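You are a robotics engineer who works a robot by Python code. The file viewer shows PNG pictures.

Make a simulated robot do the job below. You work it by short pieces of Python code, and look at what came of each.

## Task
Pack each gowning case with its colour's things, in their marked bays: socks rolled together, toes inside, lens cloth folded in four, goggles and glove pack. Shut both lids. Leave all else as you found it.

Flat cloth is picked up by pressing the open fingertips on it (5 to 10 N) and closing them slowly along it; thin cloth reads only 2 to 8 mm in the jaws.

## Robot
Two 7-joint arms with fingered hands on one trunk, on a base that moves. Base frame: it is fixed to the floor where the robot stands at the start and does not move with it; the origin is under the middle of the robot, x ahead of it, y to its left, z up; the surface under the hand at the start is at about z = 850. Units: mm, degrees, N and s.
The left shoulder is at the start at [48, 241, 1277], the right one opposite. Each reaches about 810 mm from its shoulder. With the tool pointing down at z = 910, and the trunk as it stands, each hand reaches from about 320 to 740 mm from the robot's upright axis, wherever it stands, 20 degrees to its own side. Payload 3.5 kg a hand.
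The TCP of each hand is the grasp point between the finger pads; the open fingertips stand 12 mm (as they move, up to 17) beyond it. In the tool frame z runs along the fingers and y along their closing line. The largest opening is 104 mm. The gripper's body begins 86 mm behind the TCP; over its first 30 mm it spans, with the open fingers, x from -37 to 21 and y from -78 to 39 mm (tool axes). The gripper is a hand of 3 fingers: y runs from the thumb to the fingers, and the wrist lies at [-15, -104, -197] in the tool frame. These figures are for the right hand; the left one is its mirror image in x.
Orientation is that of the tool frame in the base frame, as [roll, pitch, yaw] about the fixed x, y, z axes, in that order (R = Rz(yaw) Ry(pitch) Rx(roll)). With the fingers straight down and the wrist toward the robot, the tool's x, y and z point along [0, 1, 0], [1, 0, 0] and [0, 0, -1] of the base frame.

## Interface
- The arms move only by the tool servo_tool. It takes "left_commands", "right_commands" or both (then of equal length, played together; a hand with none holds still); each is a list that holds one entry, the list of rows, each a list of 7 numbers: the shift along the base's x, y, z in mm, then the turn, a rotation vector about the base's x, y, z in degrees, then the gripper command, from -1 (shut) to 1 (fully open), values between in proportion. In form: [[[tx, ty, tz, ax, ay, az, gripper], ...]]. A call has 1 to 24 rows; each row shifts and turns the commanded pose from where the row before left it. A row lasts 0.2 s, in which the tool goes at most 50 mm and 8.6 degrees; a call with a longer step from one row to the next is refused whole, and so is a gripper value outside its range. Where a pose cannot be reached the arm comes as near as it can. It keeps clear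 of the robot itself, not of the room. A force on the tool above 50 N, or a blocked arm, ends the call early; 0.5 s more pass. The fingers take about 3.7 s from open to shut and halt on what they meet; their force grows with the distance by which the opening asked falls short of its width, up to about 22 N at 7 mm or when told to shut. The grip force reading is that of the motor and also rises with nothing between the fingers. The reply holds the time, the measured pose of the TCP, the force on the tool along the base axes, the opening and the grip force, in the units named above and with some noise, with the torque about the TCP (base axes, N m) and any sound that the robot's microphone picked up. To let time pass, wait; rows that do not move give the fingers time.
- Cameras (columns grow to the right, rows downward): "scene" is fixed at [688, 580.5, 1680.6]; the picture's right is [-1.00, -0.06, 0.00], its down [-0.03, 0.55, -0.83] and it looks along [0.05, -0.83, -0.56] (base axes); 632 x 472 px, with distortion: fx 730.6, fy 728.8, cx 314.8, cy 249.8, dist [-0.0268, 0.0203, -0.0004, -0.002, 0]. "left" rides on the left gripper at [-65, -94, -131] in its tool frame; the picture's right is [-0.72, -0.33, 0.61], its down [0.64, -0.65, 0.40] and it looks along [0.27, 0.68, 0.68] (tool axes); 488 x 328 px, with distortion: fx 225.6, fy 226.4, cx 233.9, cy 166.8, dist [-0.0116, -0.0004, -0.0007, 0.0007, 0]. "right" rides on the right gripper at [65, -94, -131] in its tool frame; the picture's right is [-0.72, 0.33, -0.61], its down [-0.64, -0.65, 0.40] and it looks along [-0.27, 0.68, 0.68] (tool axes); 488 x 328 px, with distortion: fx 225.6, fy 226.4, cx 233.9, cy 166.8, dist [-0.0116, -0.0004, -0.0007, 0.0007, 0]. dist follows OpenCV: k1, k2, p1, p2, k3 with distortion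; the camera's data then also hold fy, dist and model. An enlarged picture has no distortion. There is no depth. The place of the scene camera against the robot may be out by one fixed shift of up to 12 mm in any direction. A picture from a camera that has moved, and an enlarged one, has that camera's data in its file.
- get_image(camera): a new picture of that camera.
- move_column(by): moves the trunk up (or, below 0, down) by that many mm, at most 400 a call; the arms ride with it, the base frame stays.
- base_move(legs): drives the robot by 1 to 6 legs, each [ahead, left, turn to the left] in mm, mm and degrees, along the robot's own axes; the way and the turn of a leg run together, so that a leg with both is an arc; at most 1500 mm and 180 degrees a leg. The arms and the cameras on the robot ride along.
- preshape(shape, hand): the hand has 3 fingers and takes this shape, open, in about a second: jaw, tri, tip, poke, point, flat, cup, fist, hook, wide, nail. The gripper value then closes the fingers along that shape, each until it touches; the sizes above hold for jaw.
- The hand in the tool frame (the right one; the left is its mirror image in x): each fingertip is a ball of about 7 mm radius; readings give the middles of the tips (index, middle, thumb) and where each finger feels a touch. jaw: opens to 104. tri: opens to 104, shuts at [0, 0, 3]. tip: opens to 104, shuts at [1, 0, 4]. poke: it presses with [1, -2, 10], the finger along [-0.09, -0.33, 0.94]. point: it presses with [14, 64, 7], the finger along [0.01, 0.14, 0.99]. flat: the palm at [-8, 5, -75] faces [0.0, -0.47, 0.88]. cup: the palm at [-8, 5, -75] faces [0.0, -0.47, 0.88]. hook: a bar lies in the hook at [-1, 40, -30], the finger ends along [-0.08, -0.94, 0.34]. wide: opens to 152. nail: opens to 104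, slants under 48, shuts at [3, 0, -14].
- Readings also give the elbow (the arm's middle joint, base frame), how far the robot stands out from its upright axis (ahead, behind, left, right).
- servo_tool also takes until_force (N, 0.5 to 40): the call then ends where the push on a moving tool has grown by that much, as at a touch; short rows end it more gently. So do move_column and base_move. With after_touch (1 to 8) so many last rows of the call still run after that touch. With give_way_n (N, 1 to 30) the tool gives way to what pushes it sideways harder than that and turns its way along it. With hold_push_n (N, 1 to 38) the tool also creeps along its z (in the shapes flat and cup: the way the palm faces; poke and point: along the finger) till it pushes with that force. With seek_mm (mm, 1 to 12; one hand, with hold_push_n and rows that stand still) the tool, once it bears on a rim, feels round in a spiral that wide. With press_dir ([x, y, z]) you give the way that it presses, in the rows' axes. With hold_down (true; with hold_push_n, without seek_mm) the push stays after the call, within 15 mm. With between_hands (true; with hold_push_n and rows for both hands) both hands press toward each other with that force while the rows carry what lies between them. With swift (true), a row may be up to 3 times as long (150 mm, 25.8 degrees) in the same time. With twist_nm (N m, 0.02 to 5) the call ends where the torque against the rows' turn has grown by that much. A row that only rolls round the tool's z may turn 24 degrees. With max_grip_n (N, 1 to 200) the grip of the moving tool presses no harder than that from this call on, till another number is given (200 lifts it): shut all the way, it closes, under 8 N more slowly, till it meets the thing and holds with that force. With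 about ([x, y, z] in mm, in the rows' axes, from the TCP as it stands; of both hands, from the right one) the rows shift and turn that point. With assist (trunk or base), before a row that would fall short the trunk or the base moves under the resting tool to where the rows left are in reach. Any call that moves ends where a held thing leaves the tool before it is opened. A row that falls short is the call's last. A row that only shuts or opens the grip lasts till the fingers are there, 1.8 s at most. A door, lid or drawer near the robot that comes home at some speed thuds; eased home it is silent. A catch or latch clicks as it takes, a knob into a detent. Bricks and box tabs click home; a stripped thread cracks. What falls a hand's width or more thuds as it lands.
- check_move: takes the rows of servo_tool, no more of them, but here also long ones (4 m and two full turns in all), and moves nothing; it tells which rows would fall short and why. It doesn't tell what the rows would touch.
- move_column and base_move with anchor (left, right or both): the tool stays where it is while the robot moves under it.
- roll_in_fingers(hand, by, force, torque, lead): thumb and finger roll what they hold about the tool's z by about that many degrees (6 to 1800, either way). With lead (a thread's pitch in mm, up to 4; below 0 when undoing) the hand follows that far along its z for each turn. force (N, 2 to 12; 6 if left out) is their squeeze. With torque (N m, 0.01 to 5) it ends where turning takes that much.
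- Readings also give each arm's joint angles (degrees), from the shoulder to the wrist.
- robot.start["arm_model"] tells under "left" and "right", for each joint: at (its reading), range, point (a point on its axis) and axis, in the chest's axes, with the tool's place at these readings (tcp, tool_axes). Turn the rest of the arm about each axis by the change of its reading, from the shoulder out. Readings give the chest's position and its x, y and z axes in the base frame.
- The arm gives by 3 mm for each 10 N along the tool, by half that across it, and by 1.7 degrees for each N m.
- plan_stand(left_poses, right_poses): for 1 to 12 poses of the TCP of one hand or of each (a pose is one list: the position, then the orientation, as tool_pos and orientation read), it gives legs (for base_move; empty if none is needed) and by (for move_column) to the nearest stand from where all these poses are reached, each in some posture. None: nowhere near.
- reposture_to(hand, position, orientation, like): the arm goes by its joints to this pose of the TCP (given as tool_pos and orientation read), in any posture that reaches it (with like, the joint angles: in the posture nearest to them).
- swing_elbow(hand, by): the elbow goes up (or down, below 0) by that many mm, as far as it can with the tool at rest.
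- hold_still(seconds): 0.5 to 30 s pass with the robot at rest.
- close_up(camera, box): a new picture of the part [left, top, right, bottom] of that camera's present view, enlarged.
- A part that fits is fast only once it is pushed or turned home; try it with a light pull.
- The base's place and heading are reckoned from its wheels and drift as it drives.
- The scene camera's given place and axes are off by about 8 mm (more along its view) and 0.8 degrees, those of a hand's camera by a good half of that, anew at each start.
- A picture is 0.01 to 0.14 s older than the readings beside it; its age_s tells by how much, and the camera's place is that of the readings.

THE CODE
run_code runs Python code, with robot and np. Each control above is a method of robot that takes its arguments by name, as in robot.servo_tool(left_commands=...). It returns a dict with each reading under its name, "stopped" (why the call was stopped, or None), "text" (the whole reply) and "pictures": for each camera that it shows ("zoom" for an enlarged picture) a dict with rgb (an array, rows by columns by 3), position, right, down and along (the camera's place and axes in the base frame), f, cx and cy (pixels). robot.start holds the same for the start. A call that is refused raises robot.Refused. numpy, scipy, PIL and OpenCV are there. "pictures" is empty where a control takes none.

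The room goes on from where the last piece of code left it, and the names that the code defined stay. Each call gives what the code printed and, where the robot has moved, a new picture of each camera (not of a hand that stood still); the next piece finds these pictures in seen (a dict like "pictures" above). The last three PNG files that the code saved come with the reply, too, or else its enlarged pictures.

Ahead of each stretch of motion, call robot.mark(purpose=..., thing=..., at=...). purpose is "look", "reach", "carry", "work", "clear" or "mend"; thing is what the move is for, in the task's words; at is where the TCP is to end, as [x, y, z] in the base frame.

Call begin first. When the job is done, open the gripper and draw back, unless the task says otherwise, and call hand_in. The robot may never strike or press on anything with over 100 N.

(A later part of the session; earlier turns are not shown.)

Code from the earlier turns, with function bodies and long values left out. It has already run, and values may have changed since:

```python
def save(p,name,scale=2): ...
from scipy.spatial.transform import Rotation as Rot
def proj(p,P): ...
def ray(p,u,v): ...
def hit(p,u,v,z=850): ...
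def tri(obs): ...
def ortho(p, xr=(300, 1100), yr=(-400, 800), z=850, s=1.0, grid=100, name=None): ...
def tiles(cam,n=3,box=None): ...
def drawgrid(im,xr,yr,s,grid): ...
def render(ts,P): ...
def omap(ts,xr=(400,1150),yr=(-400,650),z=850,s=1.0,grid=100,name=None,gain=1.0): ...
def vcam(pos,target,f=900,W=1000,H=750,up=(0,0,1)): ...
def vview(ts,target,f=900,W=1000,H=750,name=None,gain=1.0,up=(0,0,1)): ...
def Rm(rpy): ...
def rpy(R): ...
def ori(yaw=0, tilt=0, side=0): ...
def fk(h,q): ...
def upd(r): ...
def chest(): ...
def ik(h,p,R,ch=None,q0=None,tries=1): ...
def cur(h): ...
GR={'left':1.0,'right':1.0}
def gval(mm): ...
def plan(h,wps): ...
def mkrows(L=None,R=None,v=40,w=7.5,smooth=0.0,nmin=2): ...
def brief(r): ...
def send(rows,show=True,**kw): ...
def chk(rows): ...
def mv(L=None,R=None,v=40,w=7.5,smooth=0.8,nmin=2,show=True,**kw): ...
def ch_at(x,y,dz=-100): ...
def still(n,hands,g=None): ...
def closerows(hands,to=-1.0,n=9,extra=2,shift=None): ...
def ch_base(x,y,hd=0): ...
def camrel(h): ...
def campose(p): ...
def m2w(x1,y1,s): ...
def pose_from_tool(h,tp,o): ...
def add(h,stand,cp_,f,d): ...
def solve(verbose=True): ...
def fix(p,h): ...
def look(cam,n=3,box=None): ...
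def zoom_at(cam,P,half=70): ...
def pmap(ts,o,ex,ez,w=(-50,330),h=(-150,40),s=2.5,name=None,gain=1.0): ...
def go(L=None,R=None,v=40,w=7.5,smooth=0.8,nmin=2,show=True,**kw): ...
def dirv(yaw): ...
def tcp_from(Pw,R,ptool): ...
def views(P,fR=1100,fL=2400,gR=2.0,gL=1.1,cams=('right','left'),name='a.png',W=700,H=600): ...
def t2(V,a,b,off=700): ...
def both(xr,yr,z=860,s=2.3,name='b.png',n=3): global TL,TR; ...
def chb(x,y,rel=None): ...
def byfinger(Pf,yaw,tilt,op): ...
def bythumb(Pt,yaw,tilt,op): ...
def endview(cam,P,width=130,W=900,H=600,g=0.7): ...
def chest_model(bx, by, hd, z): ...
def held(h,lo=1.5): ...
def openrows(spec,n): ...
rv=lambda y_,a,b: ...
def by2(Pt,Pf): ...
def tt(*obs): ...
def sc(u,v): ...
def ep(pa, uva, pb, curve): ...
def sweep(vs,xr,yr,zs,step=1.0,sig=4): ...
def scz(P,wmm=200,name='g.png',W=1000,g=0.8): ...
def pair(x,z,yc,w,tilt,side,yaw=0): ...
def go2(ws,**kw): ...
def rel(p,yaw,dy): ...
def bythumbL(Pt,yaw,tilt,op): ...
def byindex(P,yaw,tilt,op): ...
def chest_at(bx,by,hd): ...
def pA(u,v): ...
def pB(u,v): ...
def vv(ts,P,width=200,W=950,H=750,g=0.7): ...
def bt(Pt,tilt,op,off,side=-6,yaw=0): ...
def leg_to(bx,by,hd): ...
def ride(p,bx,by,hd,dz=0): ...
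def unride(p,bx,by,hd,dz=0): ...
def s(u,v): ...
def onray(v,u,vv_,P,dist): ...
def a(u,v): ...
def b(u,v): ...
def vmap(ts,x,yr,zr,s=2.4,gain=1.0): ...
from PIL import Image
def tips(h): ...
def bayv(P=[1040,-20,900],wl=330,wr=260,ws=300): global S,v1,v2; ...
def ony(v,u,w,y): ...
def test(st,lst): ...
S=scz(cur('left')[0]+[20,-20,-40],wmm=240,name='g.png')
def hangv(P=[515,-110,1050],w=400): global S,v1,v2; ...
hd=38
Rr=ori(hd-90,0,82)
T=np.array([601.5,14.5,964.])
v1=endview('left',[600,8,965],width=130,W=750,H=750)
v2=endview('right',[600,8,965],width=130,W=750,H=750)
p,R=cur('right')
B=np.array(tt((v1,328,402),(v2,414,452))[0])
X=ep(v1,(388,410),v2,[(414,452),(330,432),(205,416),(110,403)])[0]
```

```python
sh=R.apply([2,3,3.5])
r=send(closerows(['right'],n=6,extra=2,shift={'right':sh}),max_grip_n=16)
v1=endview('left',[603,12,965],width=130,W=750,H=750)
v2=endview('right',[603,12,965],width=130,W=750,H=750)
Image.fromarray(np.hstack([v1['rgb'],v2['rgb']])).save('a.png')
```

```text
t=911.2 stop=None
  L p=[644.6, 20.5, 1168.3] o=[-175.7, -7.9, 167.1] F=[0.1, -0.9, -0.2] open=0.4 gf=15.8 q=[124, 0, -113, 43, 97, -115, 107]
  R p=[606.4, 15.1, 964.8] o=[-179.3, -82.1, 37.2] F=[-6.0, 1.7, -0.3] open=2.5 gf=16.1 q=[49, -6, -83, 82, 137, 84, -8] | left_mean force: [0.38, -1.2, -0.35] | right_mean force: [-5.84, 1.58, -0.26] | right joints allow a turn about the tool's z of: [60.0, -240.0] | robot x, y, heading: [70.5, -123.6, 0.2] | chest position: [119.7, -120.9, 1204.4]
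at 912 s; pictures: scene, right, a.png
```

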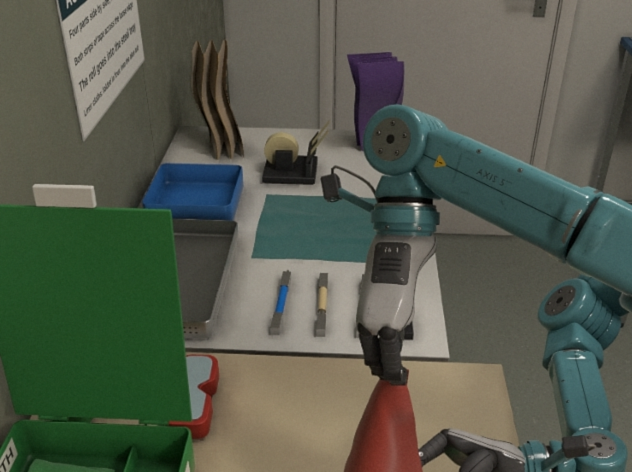

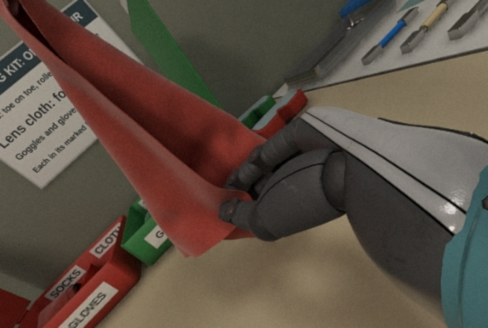

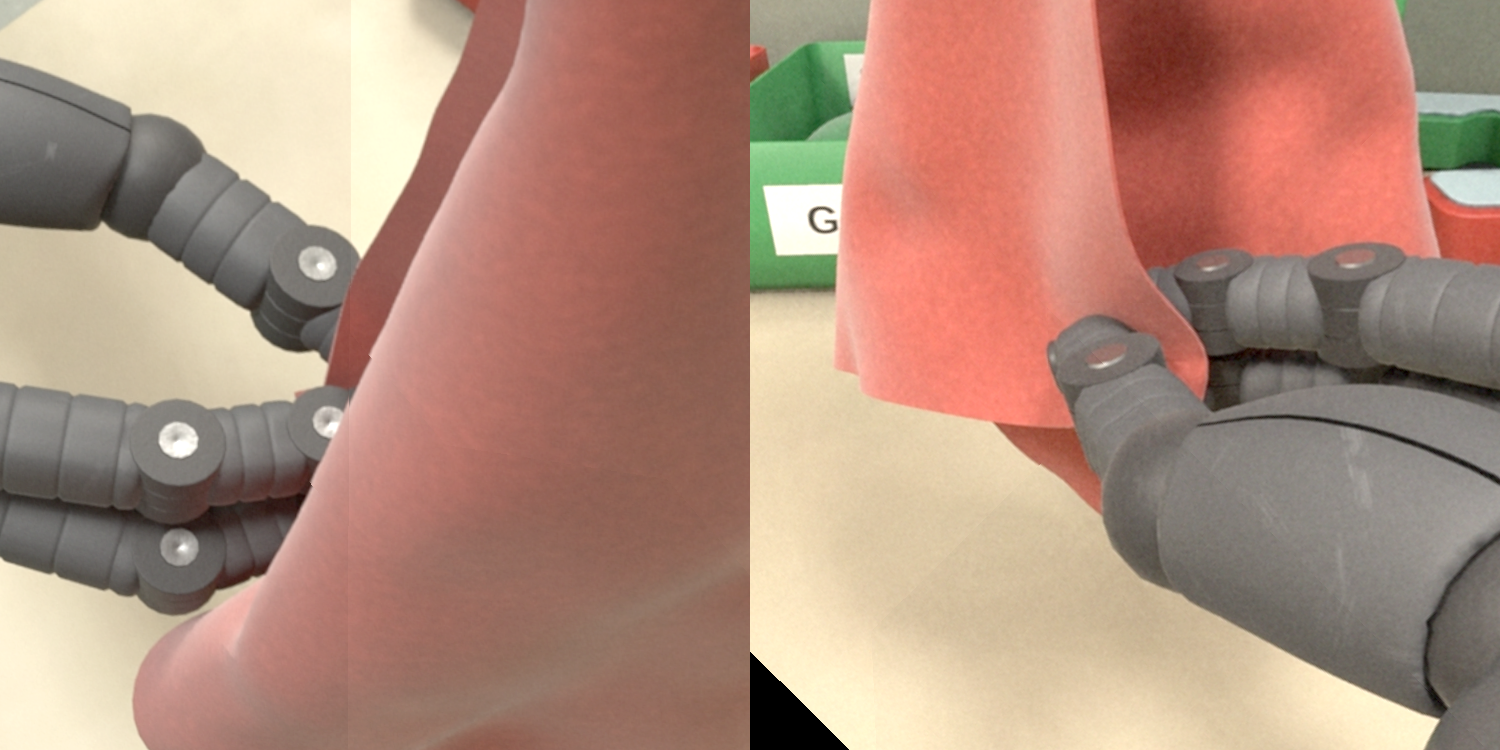

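```python
robot.mark(purpose="work", thing="red lens cloth", at=[535,-135,1135])
WR=[(np.array([582,-55,1000.]),ori(-36,0,56),0),(np.array([552,-118,1075.]),ori(-15,0,24),0),(np.array([535,-135,1135.]),ori(0,-5,0),0)]
WL=[(np.array([622,52,1140.]),ori(55,-4,2),0),(np.array([588,62,1105.]),ori(28,0,-8),0),(np.array([560,42,1070.]),ori(5,0,-20),0)]
r=go(L=WL,R=WR,v=18,w=6.5)
hangv([545,-50,1030],w=380)
```

```text
Traceback (most recent call last):
  File "code329", line 5, in <module>
    r=go(L=WL,R=WR,v=18,w=6.5)
  File "code22", line 7, in go
    if 'every row is in reach' not in c['text']: raise Exception(c['text'])
                                                 ^^^^^^^^^^^^^^^^^^^^^^^^^^
Exception: right hand would fall short: row 9, 10, 11, 12, 13, 14, 15, 16, 17 (row 9: the arm would meet the robot's body; short by 15.0 mm and 6.0 degrees; another posture of the arm reaches the last pose; with assist the robot looks for a place from which the rows are in reach)
left fingertips at the last pose, as now bent (base frame): [[566.0, 35.0, 1068.0], [565.0, 52.0, 1063.0], [557.0, 42.0, 1069.0]]
right fingertips at the last pose, as now bent (base frame): [[542.0, -128.0, 1132.0], [540.0, -145.0, 1133.0], [532.0, -134.0, 1135.0]]
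at 912 s; pictures: scene
```

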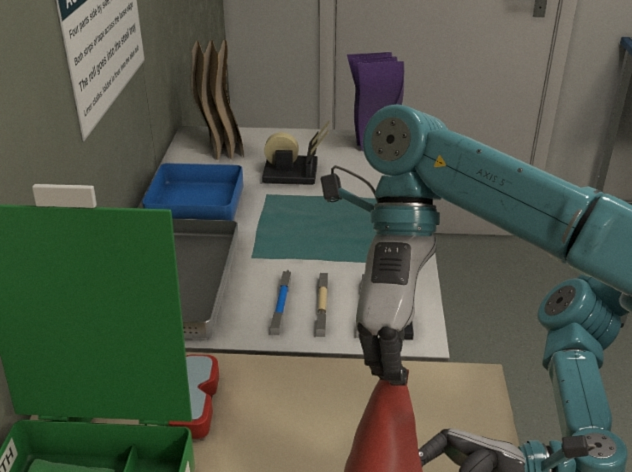

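```python
WR=[(np.array([588,-65,985.]),ori(-18,0,78),0),(np.array([565,-120,1030.]),ori(10,0,62),0),(np.array([545,-135,1095.]),ori(16,0,28),0),(np.array([535,-135,1135.]),ori(10,-5,0),0)]
WL=[(np.array([628,45,1135.]),ori(60,-4,4),0),(np.array([602,50,1105.]),ori(40,0,-2),0),(np.array([580,55,1085.]),ori(20,0,-12),0),(np.array([560,42,1070.]),ori(5,0,-20),0)]
rows=mkrows(WL,WR,18,6.5,0.8,2); print(len(rows['left'])); c=chk(rows)
print([round(np.linalg.norm(a[0]-b[0])) for a,b in zip(WL,WR)])
```

```text
21
check: right hand would fall short: row 15, 16, 17, 18, 19, 20, 21 (row 15: joint 3, 5 at its end (1 is at the shoulder); short by 6.0 mm and 3.0 degrees; another posture of the arm reaches the last pose; with assist the robot looks for a place from which the rows are in reach)
left fingertips at the last pose, as now bent (base frame): [[567.0, 35.0, 1068.0], [565.0, 51.0, 1063.0], [558.0, 42.0, 1068.0]]
right fingertips at the last pose, as now bent (base frame): [[540.0, -127.0, 1132.0], [542.0, -144.0, 1133.0], [532.0, -135.0, 1135.0]]
[190, 189, 193, 190]
at 916 s; pictures: scene
```

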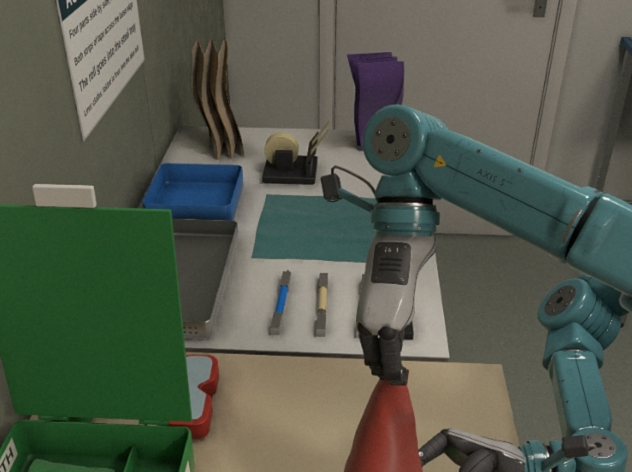

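```python
import io,contextlib
def tryp(WL,WR,v=18,w=6.5):
    rows=mkrows(WL,WR,v,w,0.8,2)
    with contextlib.redirect_stdout(io.StringIO()): c=chk(rows)
    print(len(next(iter(rows.values()))),c['text'].split('\n')[0][:260])
for y2,y3,s2 in [(35,35,72),(45,40,75),(28,35,70)]:
    WR=[(np.array([588,-75,985.]),ori(-8,0,80),0),(np.array([565,-135,1020.]),ori(y2,0,s2),0),(np.array([548,-145,1085.]),ori(y3,0,32),0),(np.array([535,-140,1135.]),ori(15,-5,0),0)]
    WL=[(np.array([628,35,1135.]),ori(60,-4,4),0),(np.array([602,35,1100.]),ori(40,0,-2),0),(np.array([580,42,1080.]),ori(20,0,-12),0),(np.array([560,38,1070.]),ori(5,0,-20),0)]
    tryp(WL,WR)
```

```text
27 every row is in reach
29 every row is in reach
26 every row is in reach
at 920 s; pictures: scene
```

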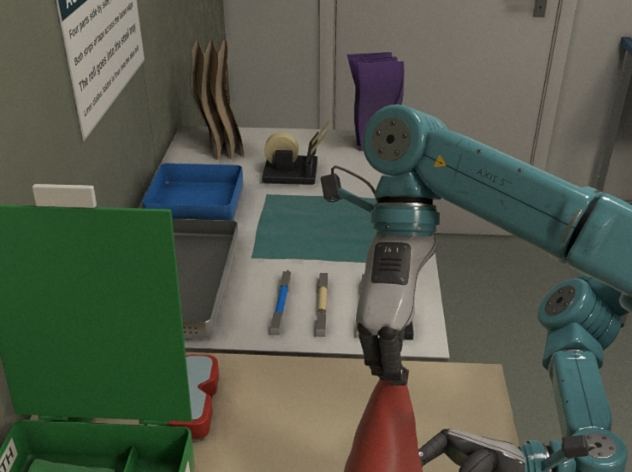

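```python
WR=[(np.array([588,-75,985.]),ori(-8,0,80),0),(np.array([565,-135,1020.]),ori(32,0,71),0),(np.array([548,-145,1085.]),ori(35,0,32),0),(np.array([535,-140,1135.]),ori(15,-5,0),0)]
WL=[(np.array([628,35,1135.]),ori(60,-4,4),0),(np.array([602,35,1100.]),ori(40,0,-2),0),(np.array([580,42,1080.]),ori(20,0,-12),0),(np.array([560,38,1070.]),ori(5,0,-20),0)]
r=go(L=WL,R=WR,v=18,w=6.5)
hangv([545,-50,1030],w=380)
```

```text
t=927.7 stop=stopped in row 6 (left hand): the held thing left the tool; the commanded pose is now the measured one
  L p=[585.9, 40.3, 1084.7] o=[-179.6, 9.6, 114.9] F=[0.5, -1.5, 0.1] open=0.0 gf=10.7 q=[128, 39, -111, 117, 72, -77, 107]
  R p=[552.2, -143.6, 1069.3] o=[179.9, -41.2, 124.5] F=[-0.3, -0.7, 0.4] open=2.5 gf=16.3 q=[103, 42, -96, 102, 115, -36, 27] | left joints allow a turn about the tool's z of: [230.0, -120.0] | right joints allow a turn about the tool's z of: [150.0, -110.0] | robot x, y, heading: [70.5, -123.6, 0.2] | chest position: [119.5, -121.1, 1205.4] | stopped in row 6 (left hand): the held thing left the tool; the commanded pose is now the measured one
at 929 s; pictures: scene, right, left, a.png, g.png
```

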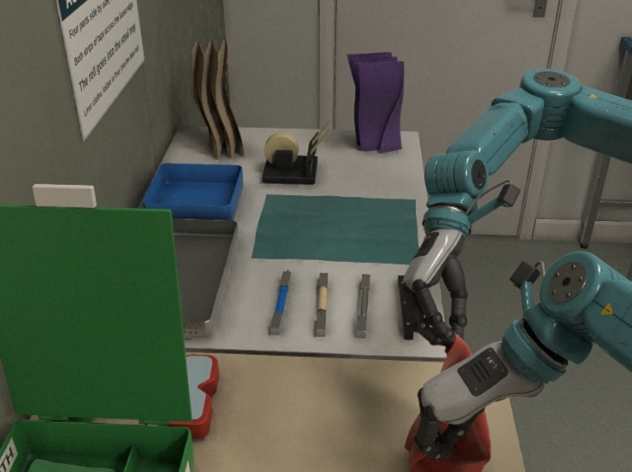

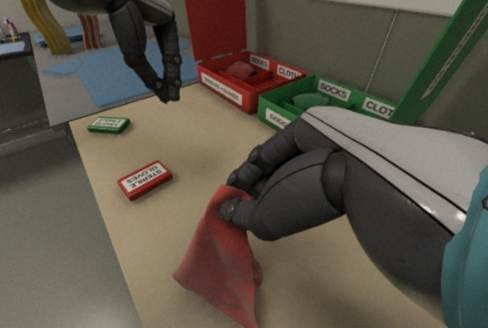

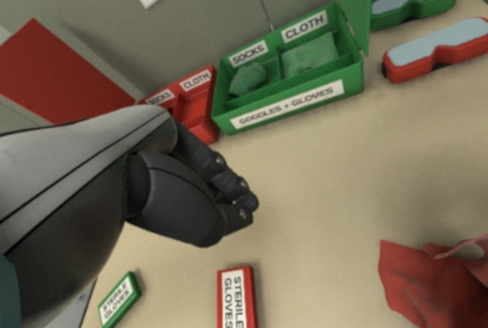

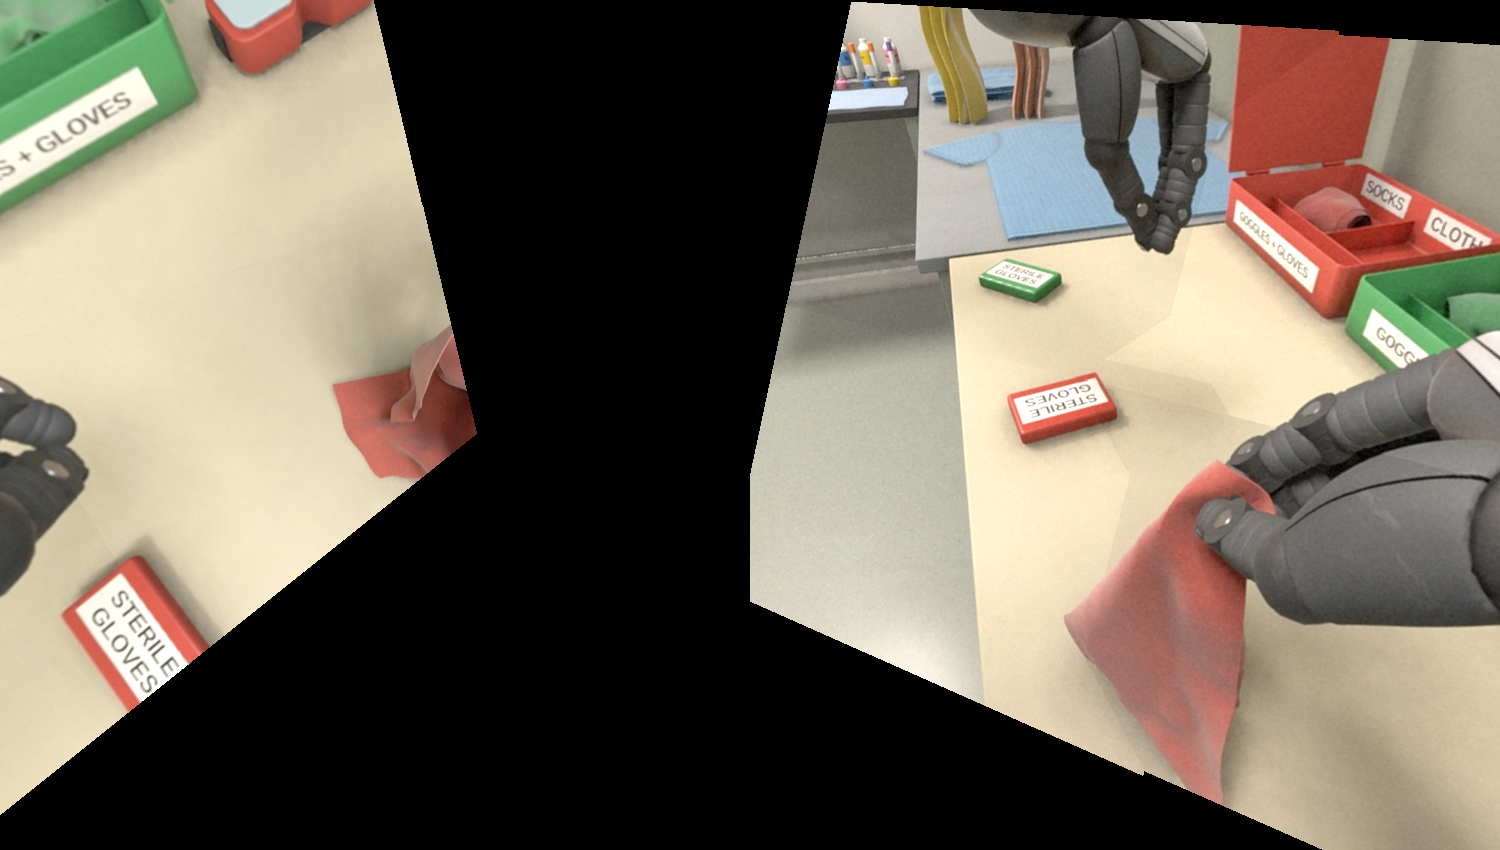

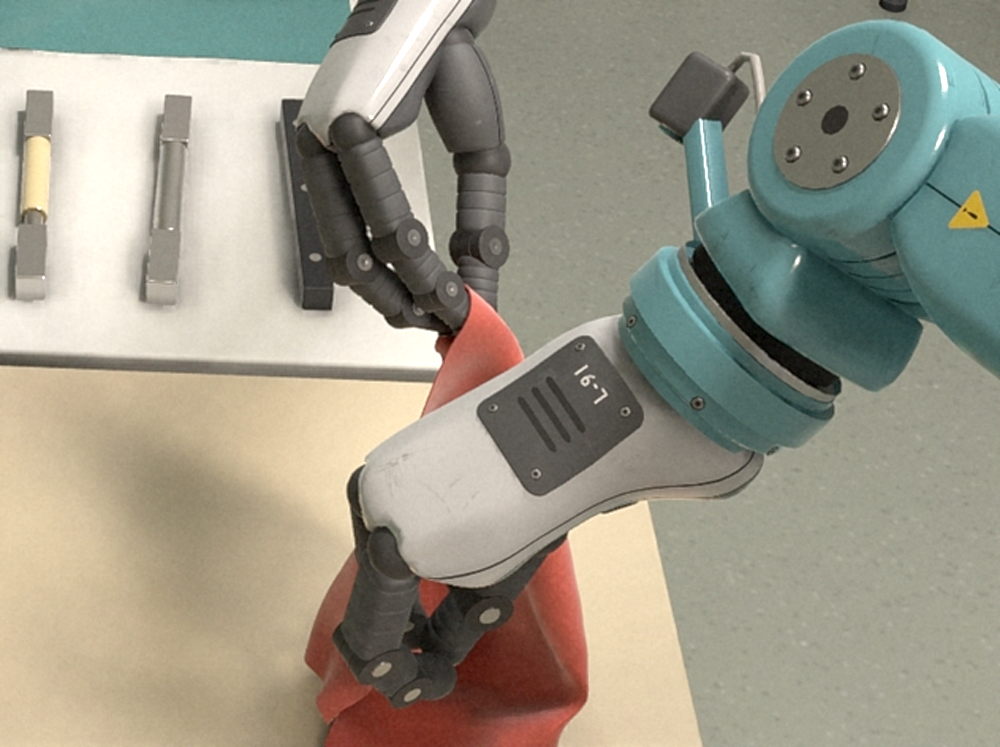

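```python
GR['left']=-1.0; GR['right']=-1.0
robot.mark(purpose="reach", thing="red lens cloth", at=[510,30,990])
WR=[(np.array([540,-145,1125.]),ori(28,-4,15),0),(np.array([528,-145,1175.]),ori(18,-11,-20),0),(np.array([520,-145,1200.]),ori(12,-18,-58),0)]
WL=[(np.array([560,55,1050.]),ori(14,0,-30),8),(np.array([530,50,1015.]),ori(5,0,-52),14),(np.array([510,30,990.]),ori(0,0,-72),18)]
r=go(L=WL,R=WR,v=20,w=6.5)
upd(robot.hold_still(seconds=2.0))
hangv([520,-130,1040],w=360)
```

```text
t=933.2 stop=None
  L p=[510.3, 30.0, 990.2] o=[179.7, 71.8, 89.7] F=[-0.7, -1.6, -2.0] open=18.4 gf=0.0 q=[47, 74, -69, 122, 15, 3, 126]
  R p=[519.8, -144.8, 1201.0] o=[-148.2, 53.9, 128.5] F=[-2.0, -1.8, 0.0] open=1.8 gf=16.1 q=[137, -11, -104, 80, 90, -110, 37] | left joints allow a turn about the tool's z of: [360.0, 0.0] | right joints allow a turn about the tool's z of: [30.0, -80.0] | robot x, y, heading: [70.5, -123.7, 0.2] | chest position: [119.3, -121.0, 1205.6]
at 937 s; pictures: scene, right, left, a.png, g.png
```

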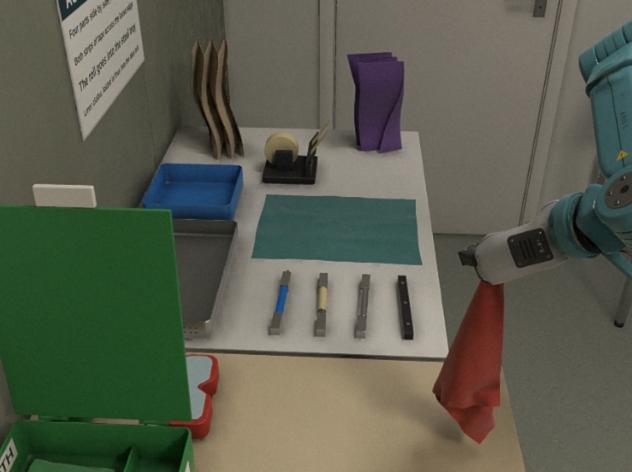

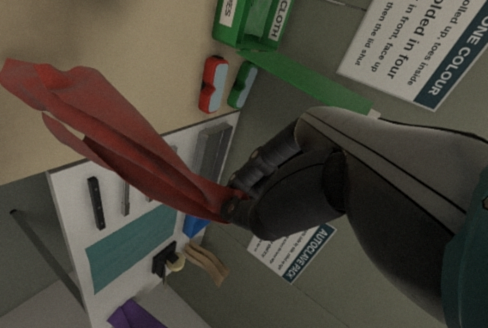

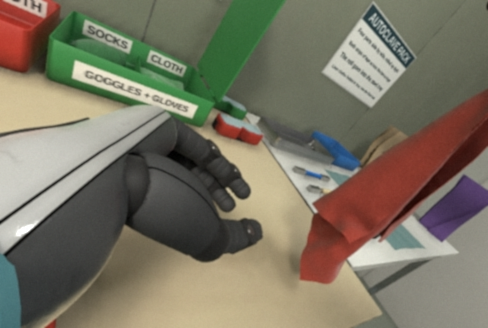

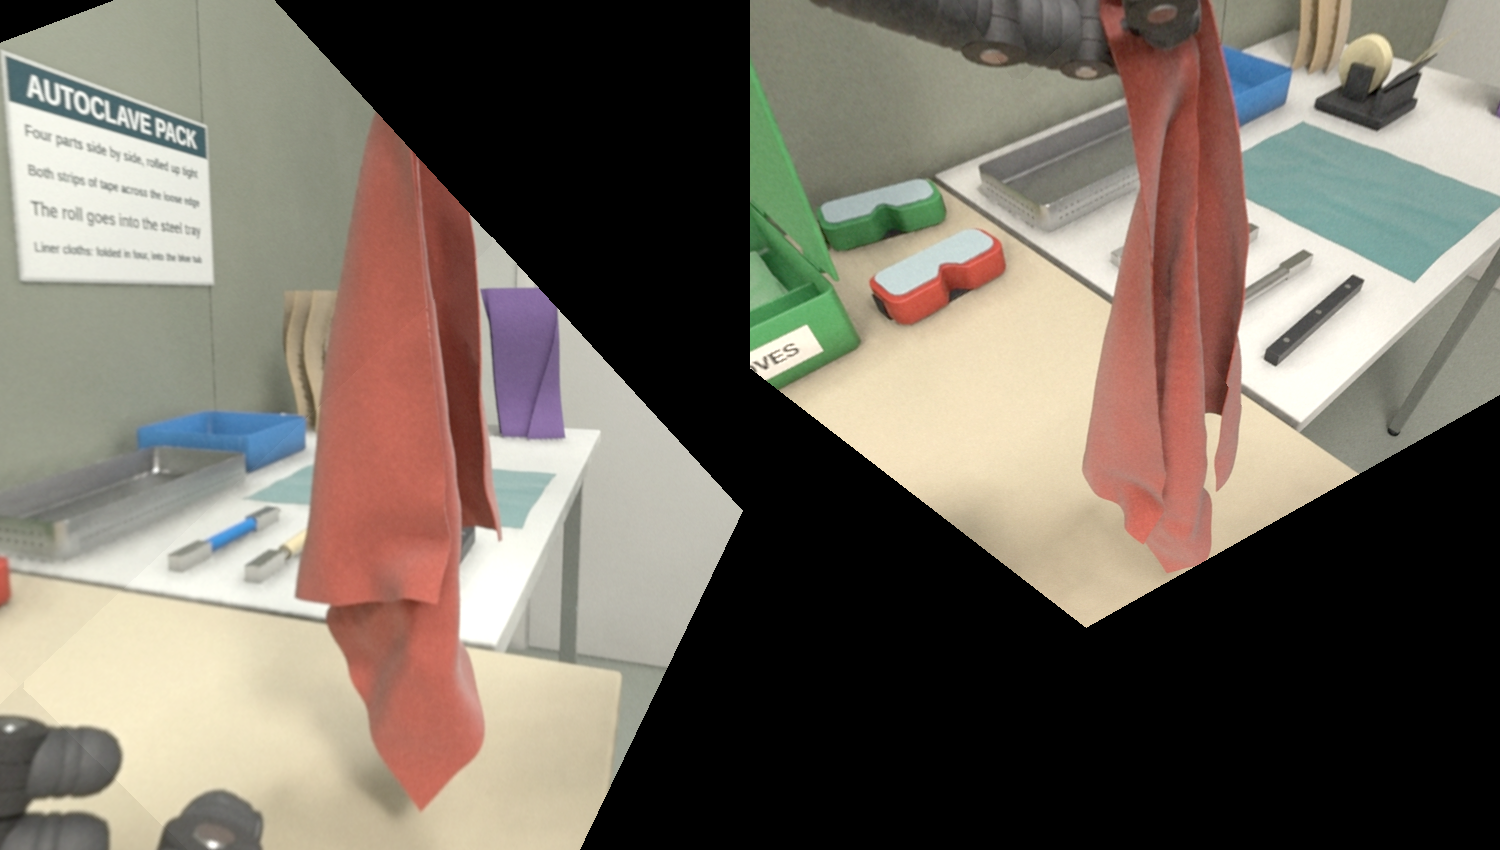

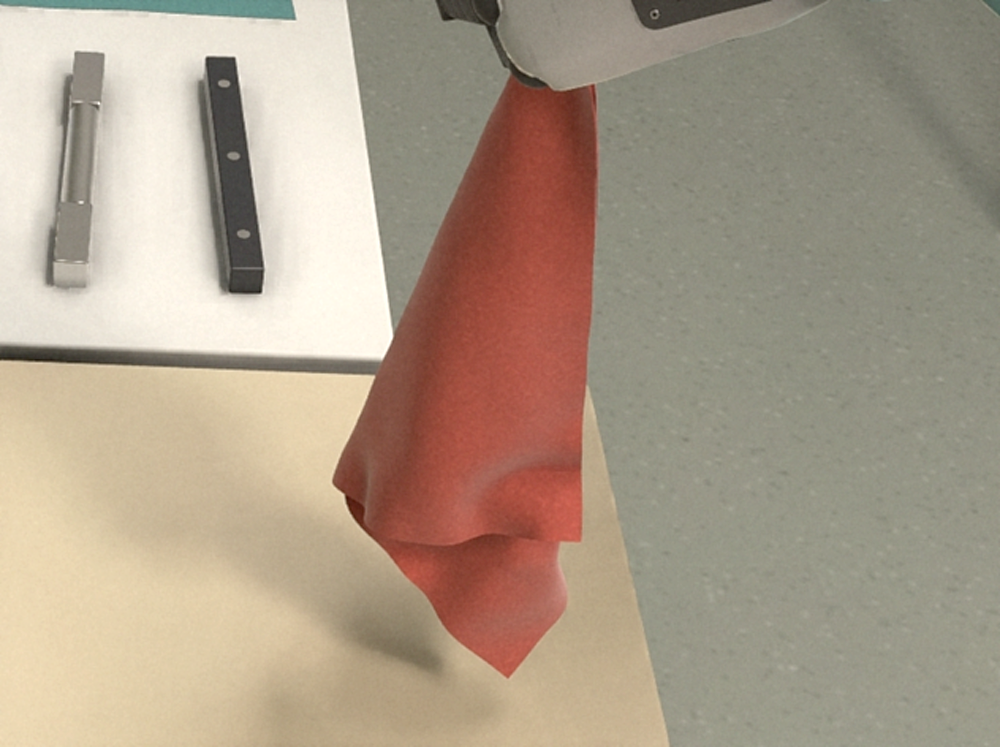

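```python
print('A',tt((v1,436,602),(S,581,541)),tt((v1,436,602),(v2,395,542)))
for uv in [(400,599),(360,603),(330,603),(297,597)]:
    print('AD',ep(v1,uv,S,[(581,541),(540,538),(490,535),(440,545),(380,538),(365,528),(333,483)]))
print('bend',tt((v1,297,597),(S,333,483)))
for uv in [(446,540),(446,470),(436,350)]:
    print('AB',ep(v1,uv,S,[(581,541),(582,470),(586,380),(593,250),(596,100)]))
print('C',tt((v1,500,540),(v2,467,490)))
print('D',tt((v1,421,810),(S,508,678)))
print(tips('right'))
```

```text
A ([487.6, -107.5, 982.6], array([0.7, 0.7])) ([490.3, -116.1, 978.2], array([0.3, 0.3]))
AD (array([ 503.4, -112.8,  978.6]), np.float64(0.05))
AD (array([ 521.3, -117.6,  972.5]), np.float64(0.06))
AD (array([ 532.6, -114.5,  972. ]), np.float64(0.02))
AD (array([ 547. , -114.7,  972.1]), np.float64(0.03))
bend ([569.1, -159.9, 952.8], array([2., 2.]))
AB (array([ 487.9, -118.8, 1001.4]), np.float64(0.1))
AB (array([ 489.7, -123.9, 1026.2]), np.float64(0.09))
AB (array([ 494.2, -123.3, 1069.7]), np.float64(0.14))
C ([478.9, -162.4, 989.5], array([1.9, 1.9]))
D ([498.4, -129.4, 883.9], array([1.9, 1.9]))
[[ 524.3 -144.3 1191.4]
 [ 528.  -149.7 1206.4]
 [ 517.8 -146.1 1201.3]]
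at 937 s; pictures: none, as the robot has not moved
```

```python
for yaw in (-25,-40,-55,-70):
    for P in ([500,-150,1200],[470,-170,1195],[470,-200,1190]):
        R=ori(yaw,-18,-58); e,q,el=ik('right',P,R); print(yaw,P,round(e,1),q.round(),el.round(),(np.array(P)+R.apply([-15,-104,-197])).round())
for yaw in (0,15,30,45):
    e,q,el=ik('left',[485,-135,995],ori(yaw,0,-78)); print('L',yaw,round(e,1),q.round(),el.round())
```

```text
-25 [500, -150, 1200] 25.9 [ 145.  -20. -126.   64.  121. -112.   50.] [ 338. -236. 1395.] [ 510.   21. 1344.]
-25 [470, -170, 1195] 8.7 [ 148.  -20. -128.   71.  126. -112.   54.] [ 326. -237. 1407.] [ 480.    1. 1339.]
-25 [470, -200, 1190] 0.0 [ 148.  -16. -128.   76.  124. -112.   55.] [ 333. -255. 1410.] [ 480.  -29. 1334.]
-40 [500, -150, 1200] 44.4 [ 146.  -20. -134.   61.  132. -112.   57.] [ 338. -239. 1397.] [ 554.   12. 1344.]
-40 [470, -170, 1195] 26.2 [ 149.  -20. -136.   68.  137. -112.   59.] [ 326. -239. 1408.] [ 524.   -8. 1339.]
-40 [470, -200, 1190] 9.8 [ 149.  -20. -140.   69.  137. -112.   57.] [ 328. -241. 1407.] [ 524.  -38. 1334.]
-55 [500, -150, 1200] 59.0 [ 147.  -20. -143.   60.  145. -112.   65.] [ 338. -242. 1398.] [ 594.   -7. 1344.]
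-55 [470, -170, 1195] 40.2 [ 150.  -20. -144.   66.  148. -112.   66.] [ 327. -242. 1409.] [ 564.  -27. 1339.]
-55 [470, -200, 1190] 28.9 [ 149.  -18. -144.   70.  145. -112.   66.] [ 331. -249. 1410.] [ 564.  -57. 1334.]
-70 [500, -150, 1200] 72.2 [ 146.  -18. -144.   61.  153. -112.   79.] [ 343. -253. 1400.] [ 628.  -37. 1344.]
-70 [470, -170, 1195] 54.9 [ 149.  -16. -144.   68.  155. -112.   80.] [ 335. -261. 1411.] [ 598.  -57. 1339.]
-70 [470, -200, 1190] 46.7 [ 148.  -13. -144.   71.  152. -112.   79.] [ 341. -279. 1414.] [ 598.  -87. 1334.]
L 0 0.0 [ 37.  45. -63. 128.   0. -24. 129.] [ 263.  315. 1008.]
L 15 0.0 [ 26.  37. -59. 134. -19. -43. 136.] [232. 282. 965.]
L 30 0.0 [ 19.  27. -62. 135. -37. -60. 137.] [209. 233. 931.]
L 45 0.0 [ 15.  15. -65. 131. -54. -74. 138.] [190. 173. 909.]
at 937 s; pictures: none, as the robot has not moved
```

```python
for yaw,tl,sd in [(-22,-18,-58),(-25,-14,-50),(-30,-12,-46),(-35,-10,-42)]:
    for P in ([500,-190,1185],[530,-190,1185],[530,-220,1185]):
        R=ori(yaw,tl,sd); e,q,el=ik('right',P,R); print(yaw,sd,P,round(e,1),q.round())
for P,yaw,tl,sd in [([500,-190,1185],-25,-14,-50),([525,-200,1185],-30,-12,-46)]:
    P=np.array(P,float); An=P+[2,0,-220]+Rot.from_euler('z',yaw-12,degrees=True).apply([-33,33,0])
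    for ly in (25,35):
        pre=An-45*dirv(ly-90)+[0,0,15]
        pl,Rl=cur('left')
        print(An.round(),pre.round(),ly,end=' ')
        tryp([(pre,ori(ly,0,-78),18),(An+15*dirv(ly-90)+[0,0,15],ori(ly,0,-78),18)],[(P,ori(yaw,tl,sd),0),(P,ori(yaw,tl,sd),0)])
```

```text
-22 -58 [500, -190, 1185] 0.0 [ 143.  -19. -129.   68.  119. -112.   49.]
-22 -58 [530, -190, 1185] 2.9 [ 140.  -20. -131.   60.  115. -112.   44.]
-22 -58 [530, -220, 1185] 0.0 [ 140.  -14. -129.   67.  112. -112.   46.]
-25 -50 [500, -190, 1185] 0.0 [ 143.  -14. -124.   71.  117. -112.   61.]
-25 -50 [530, -190, 1185] 0.0 [ 140.  -16. -127.   62.  115. -112.   54.]
-25 -50 [530, -220, 1185] 0.0 [ 140.  -10. -125.   69.  111. -112.   57.]
-30 -46 [500, -190, 1185] 0.0 [ 144.  -13. -125.   70.  119. -112.   67.]
-30 -46 [530, -190, 1185] 0.0 [ 140.  -16. -128.   61.  117. -112.   60.]
-30 -46 [530, -220, 1185] 0.0 [ 140.   -9. -125.   69.  113. -112.   63.]
-35 -42 [500, -190, 1185] 0.0 [ 144.  -12. -125.   70.  121. -112.   73.]
-35 -42 [530, -190, 1185] 0.0 [ 141.  -15. -129.   61.  119. -112.   67.]
-35 -42 [530, -220, 1185] 0.0 [ 141.   -8. -126.   68.  115. -112.   69.]
[ 496. -144.  965.] [ 476. -103.  980.] 25 12 every row is in reach
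[ 496. -144.  965.] [ 470. -107.  980.] 35 13 every row is in reach
[ 525. -153.  965.] [ 506. -113.  980.] 25 13 every row is in reach
[ 525. -153.  965.] [ 499. -117.  980.] 35 13 every row is in reach
at 940 s; pictures: scene
```

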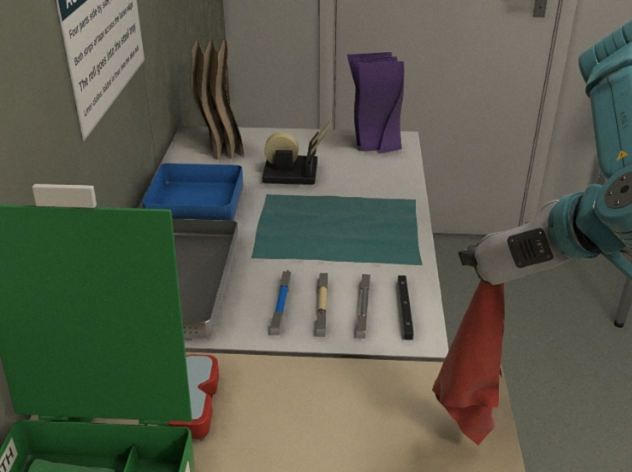

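```python
robot.mark(purpose="reach", thing="red lens cloth", at=[500,-103,980])
r=go(L=[(np.array([500,-103,980.]),ori(28,0,-78),18)],R=[(np.array([525,-200,1185.]),ori(-32,-14,-48),0)],v=14,w=4)
upd(robot.hold_still(seconds=2.0))
def cv(P,w=170):
    global v1,v2,S
    v1=endview('left',P,width=w,W=750,H=750)
    v2=endview('right',P,width=w,W=750,H=750)
    Image.fromarray(np.hstack([v1['rgb'],v2['rgb']])).save('a.png')
    S=scz(P,wmm=w*1.2,name='g.png')
cv([525,-165,975])
```

```text
t=943.5 stop=None
  L p=[499.3, -103.3, 979.5] o=[179.5, 78.2, 117.2] F=[-1.0, -2.3, -2.0] open=18.4 gf=0.1 q=[6, 26, -44, 133, -27, -43, 126]
  R p=[525.0, -200.2, 1184.4] o=[-159.9, 45.9, 72.9] F=[-0.1, -1.8, 0.2] open=1.5 gf=15.9 q=[137, -13, -125, 61, 114, -115, 61] | left joints allow a turn about the tool's z of: [40.0, -110.0] | right joints allow a turn about the tool's z of: [10.0, -110.0] | robot x, y, heading: [70.5, -123.6, 0.2] | chest position: [119.4, -120.9, 1205.9]
at 948 s; pictures: scene, right, left, a.png, g.png
```

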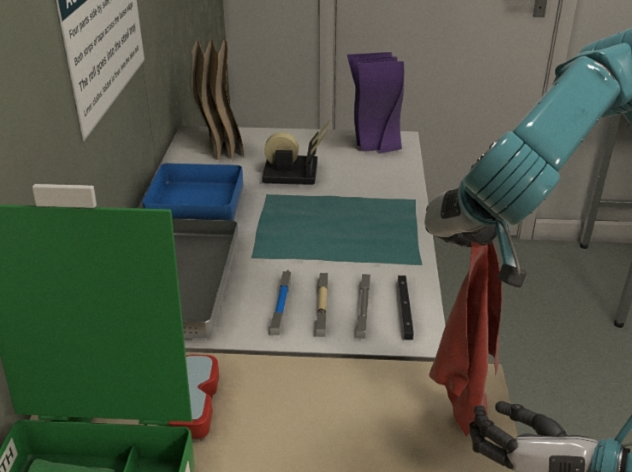

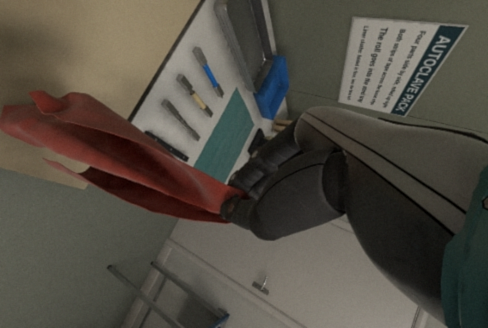

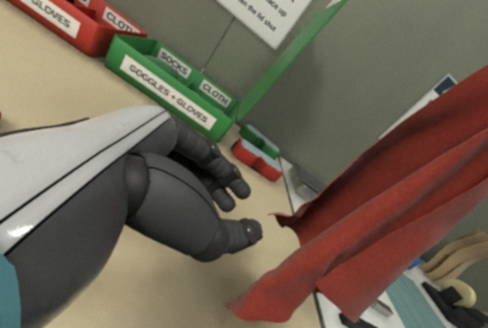

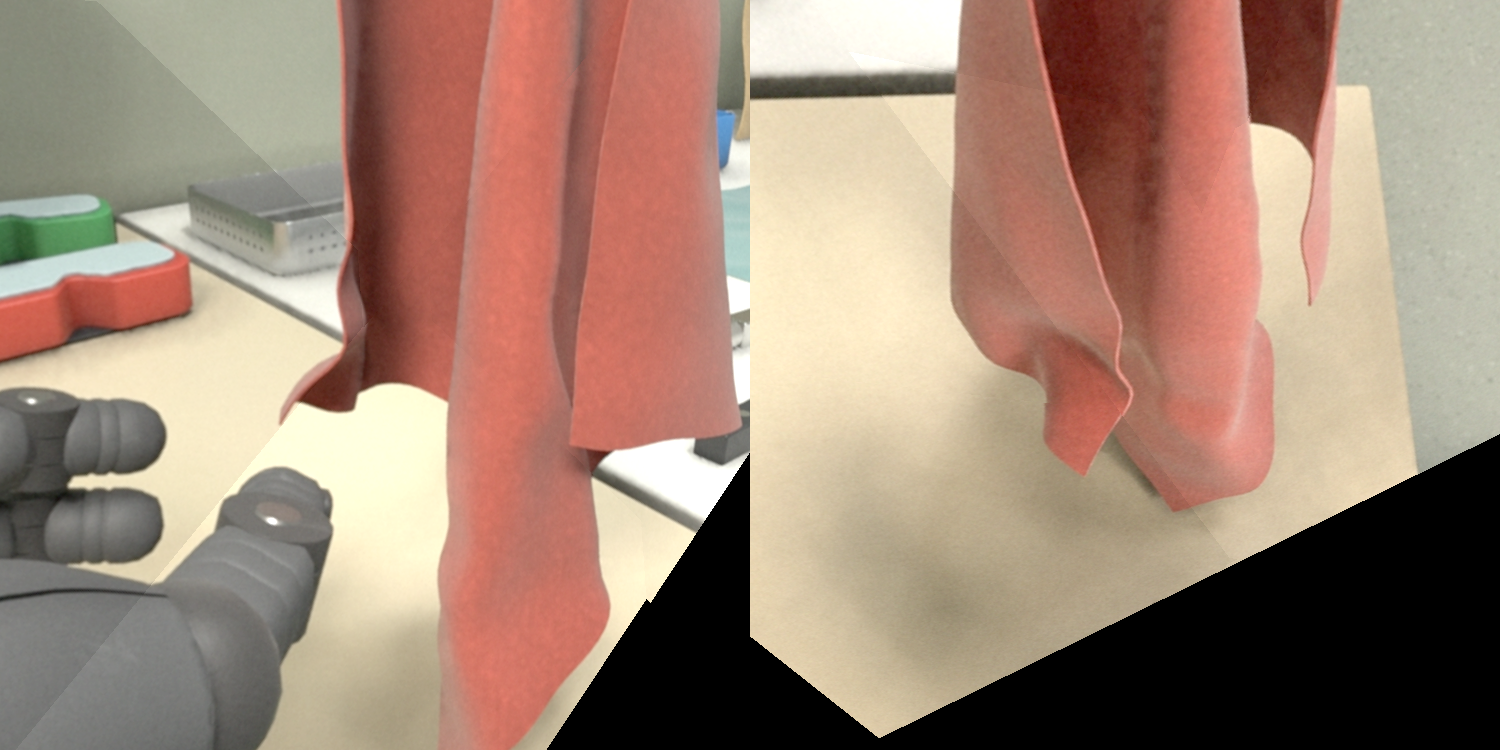

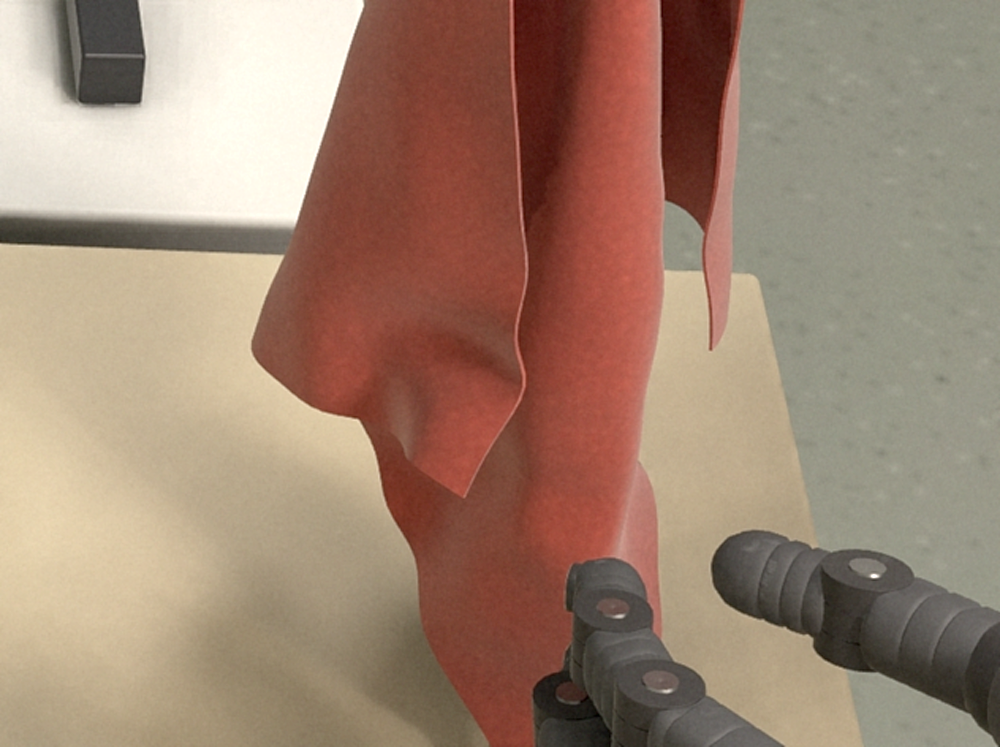

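```python
print('A',tt((v1,281,422),(v2,336,475)),tt((v1,281,422),(S,465,496)))
AB2=[(336,475),(360,435),(381,400),(367,365),(369,330),(345,255),(310,150),(280,0)]
for uv in [(300,385),(330,362),(346,340),(338,300),(351,240),(343,100)]:
    print('AB',ep(v1,uv,v2,AB2)[0], ep(v1,uv,S,[(465,496),(490,450),(524,385),(516,340),(526,275),(520,200),(510,0)])[0])
for uv in [(298,404),(330,410),(352,409),(360,390),(395,383)]:
    print('AD',ep(v1,uv,S,[(465,496),(410,460),(385,430),(360,418),(310,406),(253,352)]))
print('thumb',tt((v1,272,510),(S,755,570)),'index',tt((v1,127,437),(S,605,592))); print(tips('left'))
print('inner fold', tt((v1,500,400),(S,590,400)))
```

```text
A ([534.2, -145.0, 965.1], array([0.3, 0.3])) ([533.2, -144.0, 965.0], array([1.1, 1.1]))
AB [ 529.9 -148.1  975.3] [ 528.1 -147.   976.3]
AB [ 525.5 -153.3  981.1] [ 524.2 -152.3  981.7]
AB [ 525.  -157.1  985.5] [ 523.4 -156.1  986.3]
AB [ 526.1 -156.   994.6] [ 525.4 -155.5  994.9]
AB [ 526.4 -159.8 1007.2] [ 524.7 -158.6 1007.8]
AB [ 530.6 -161.1 1035.3] [ 529.2 -160.1 1035.5]
AD (array([ 543.8, -155.8,  962.9]), np.float64(0.02))
AD (array([ 545.3, -165.9,  957.7]), np.float64(0.03))
AD (array([ 552.8, -177.7,  951.5]), np.float64(0.01))
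AD (array([ 563.9, -188.2,  950. ]), np.float64(0.03))
AD (array([ 568.5, -203.2,  945.2]), np.float64(1.17))
thumb ([483.6, -113.2, 978.9], array([0.8, 0.8])) index ([513.8, -101.4, 983.3], array([0.7, 0.7]))
[[ 515.7  -99.5  985.2]
 [ 514.9  -97.2  968. ]
 [ 485.1 -114.   977.9]]
inner fold ([503.8, -178.3, 967.2], array([7., 7.]))
at 948 s; pictures: none, as the robot has not moved
```

```python
hd=-60; Rl=ori(hd+90,0,-76); T=np.array([537,-161,976.])
robot.mark(purpose="reach", thing="red lens cloth", at=[float(x) for x in T.round()])
r=go(L=[(T-36*dirv(hd),Rl,24),(T,Rl,24)],v=9,w=3,smooth=0.4)
print(tips('left'))
cv([535,-160,975],w=130)
```

```text
t=950.1 stop=None
  L p=[537.0, -161.1, 976.1] o=[-180.0, 76.0, 119.7] F=[-1.5, -1.8, -1.6] open=24.4 gf=0.0 q=[15, 13, -49, 122, -28, -50, 121]
  R p=[524.9, -200.1, 1184.6] o=[-160.0, 45.9, 73.0] F=[-0.1, -2.3, 0.7] open=1.5 gf=16.1 q=[138, -13, -125, 61, 114, -115, 60] | left joints allow a turn about the tool's z of: [40.0, -50.0] | robot x, y, heading: [70.5, -123.6, 0.2] | chest position: [119.5, -120.9, 1204.9]
[[ 555.4 -156.7  981.1]
 [ 553.9 -152.4  964.2]
 [ 520.9 -173.8  975.2]]
at 951 s; pictures: scene, left, a.png, g.png
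```

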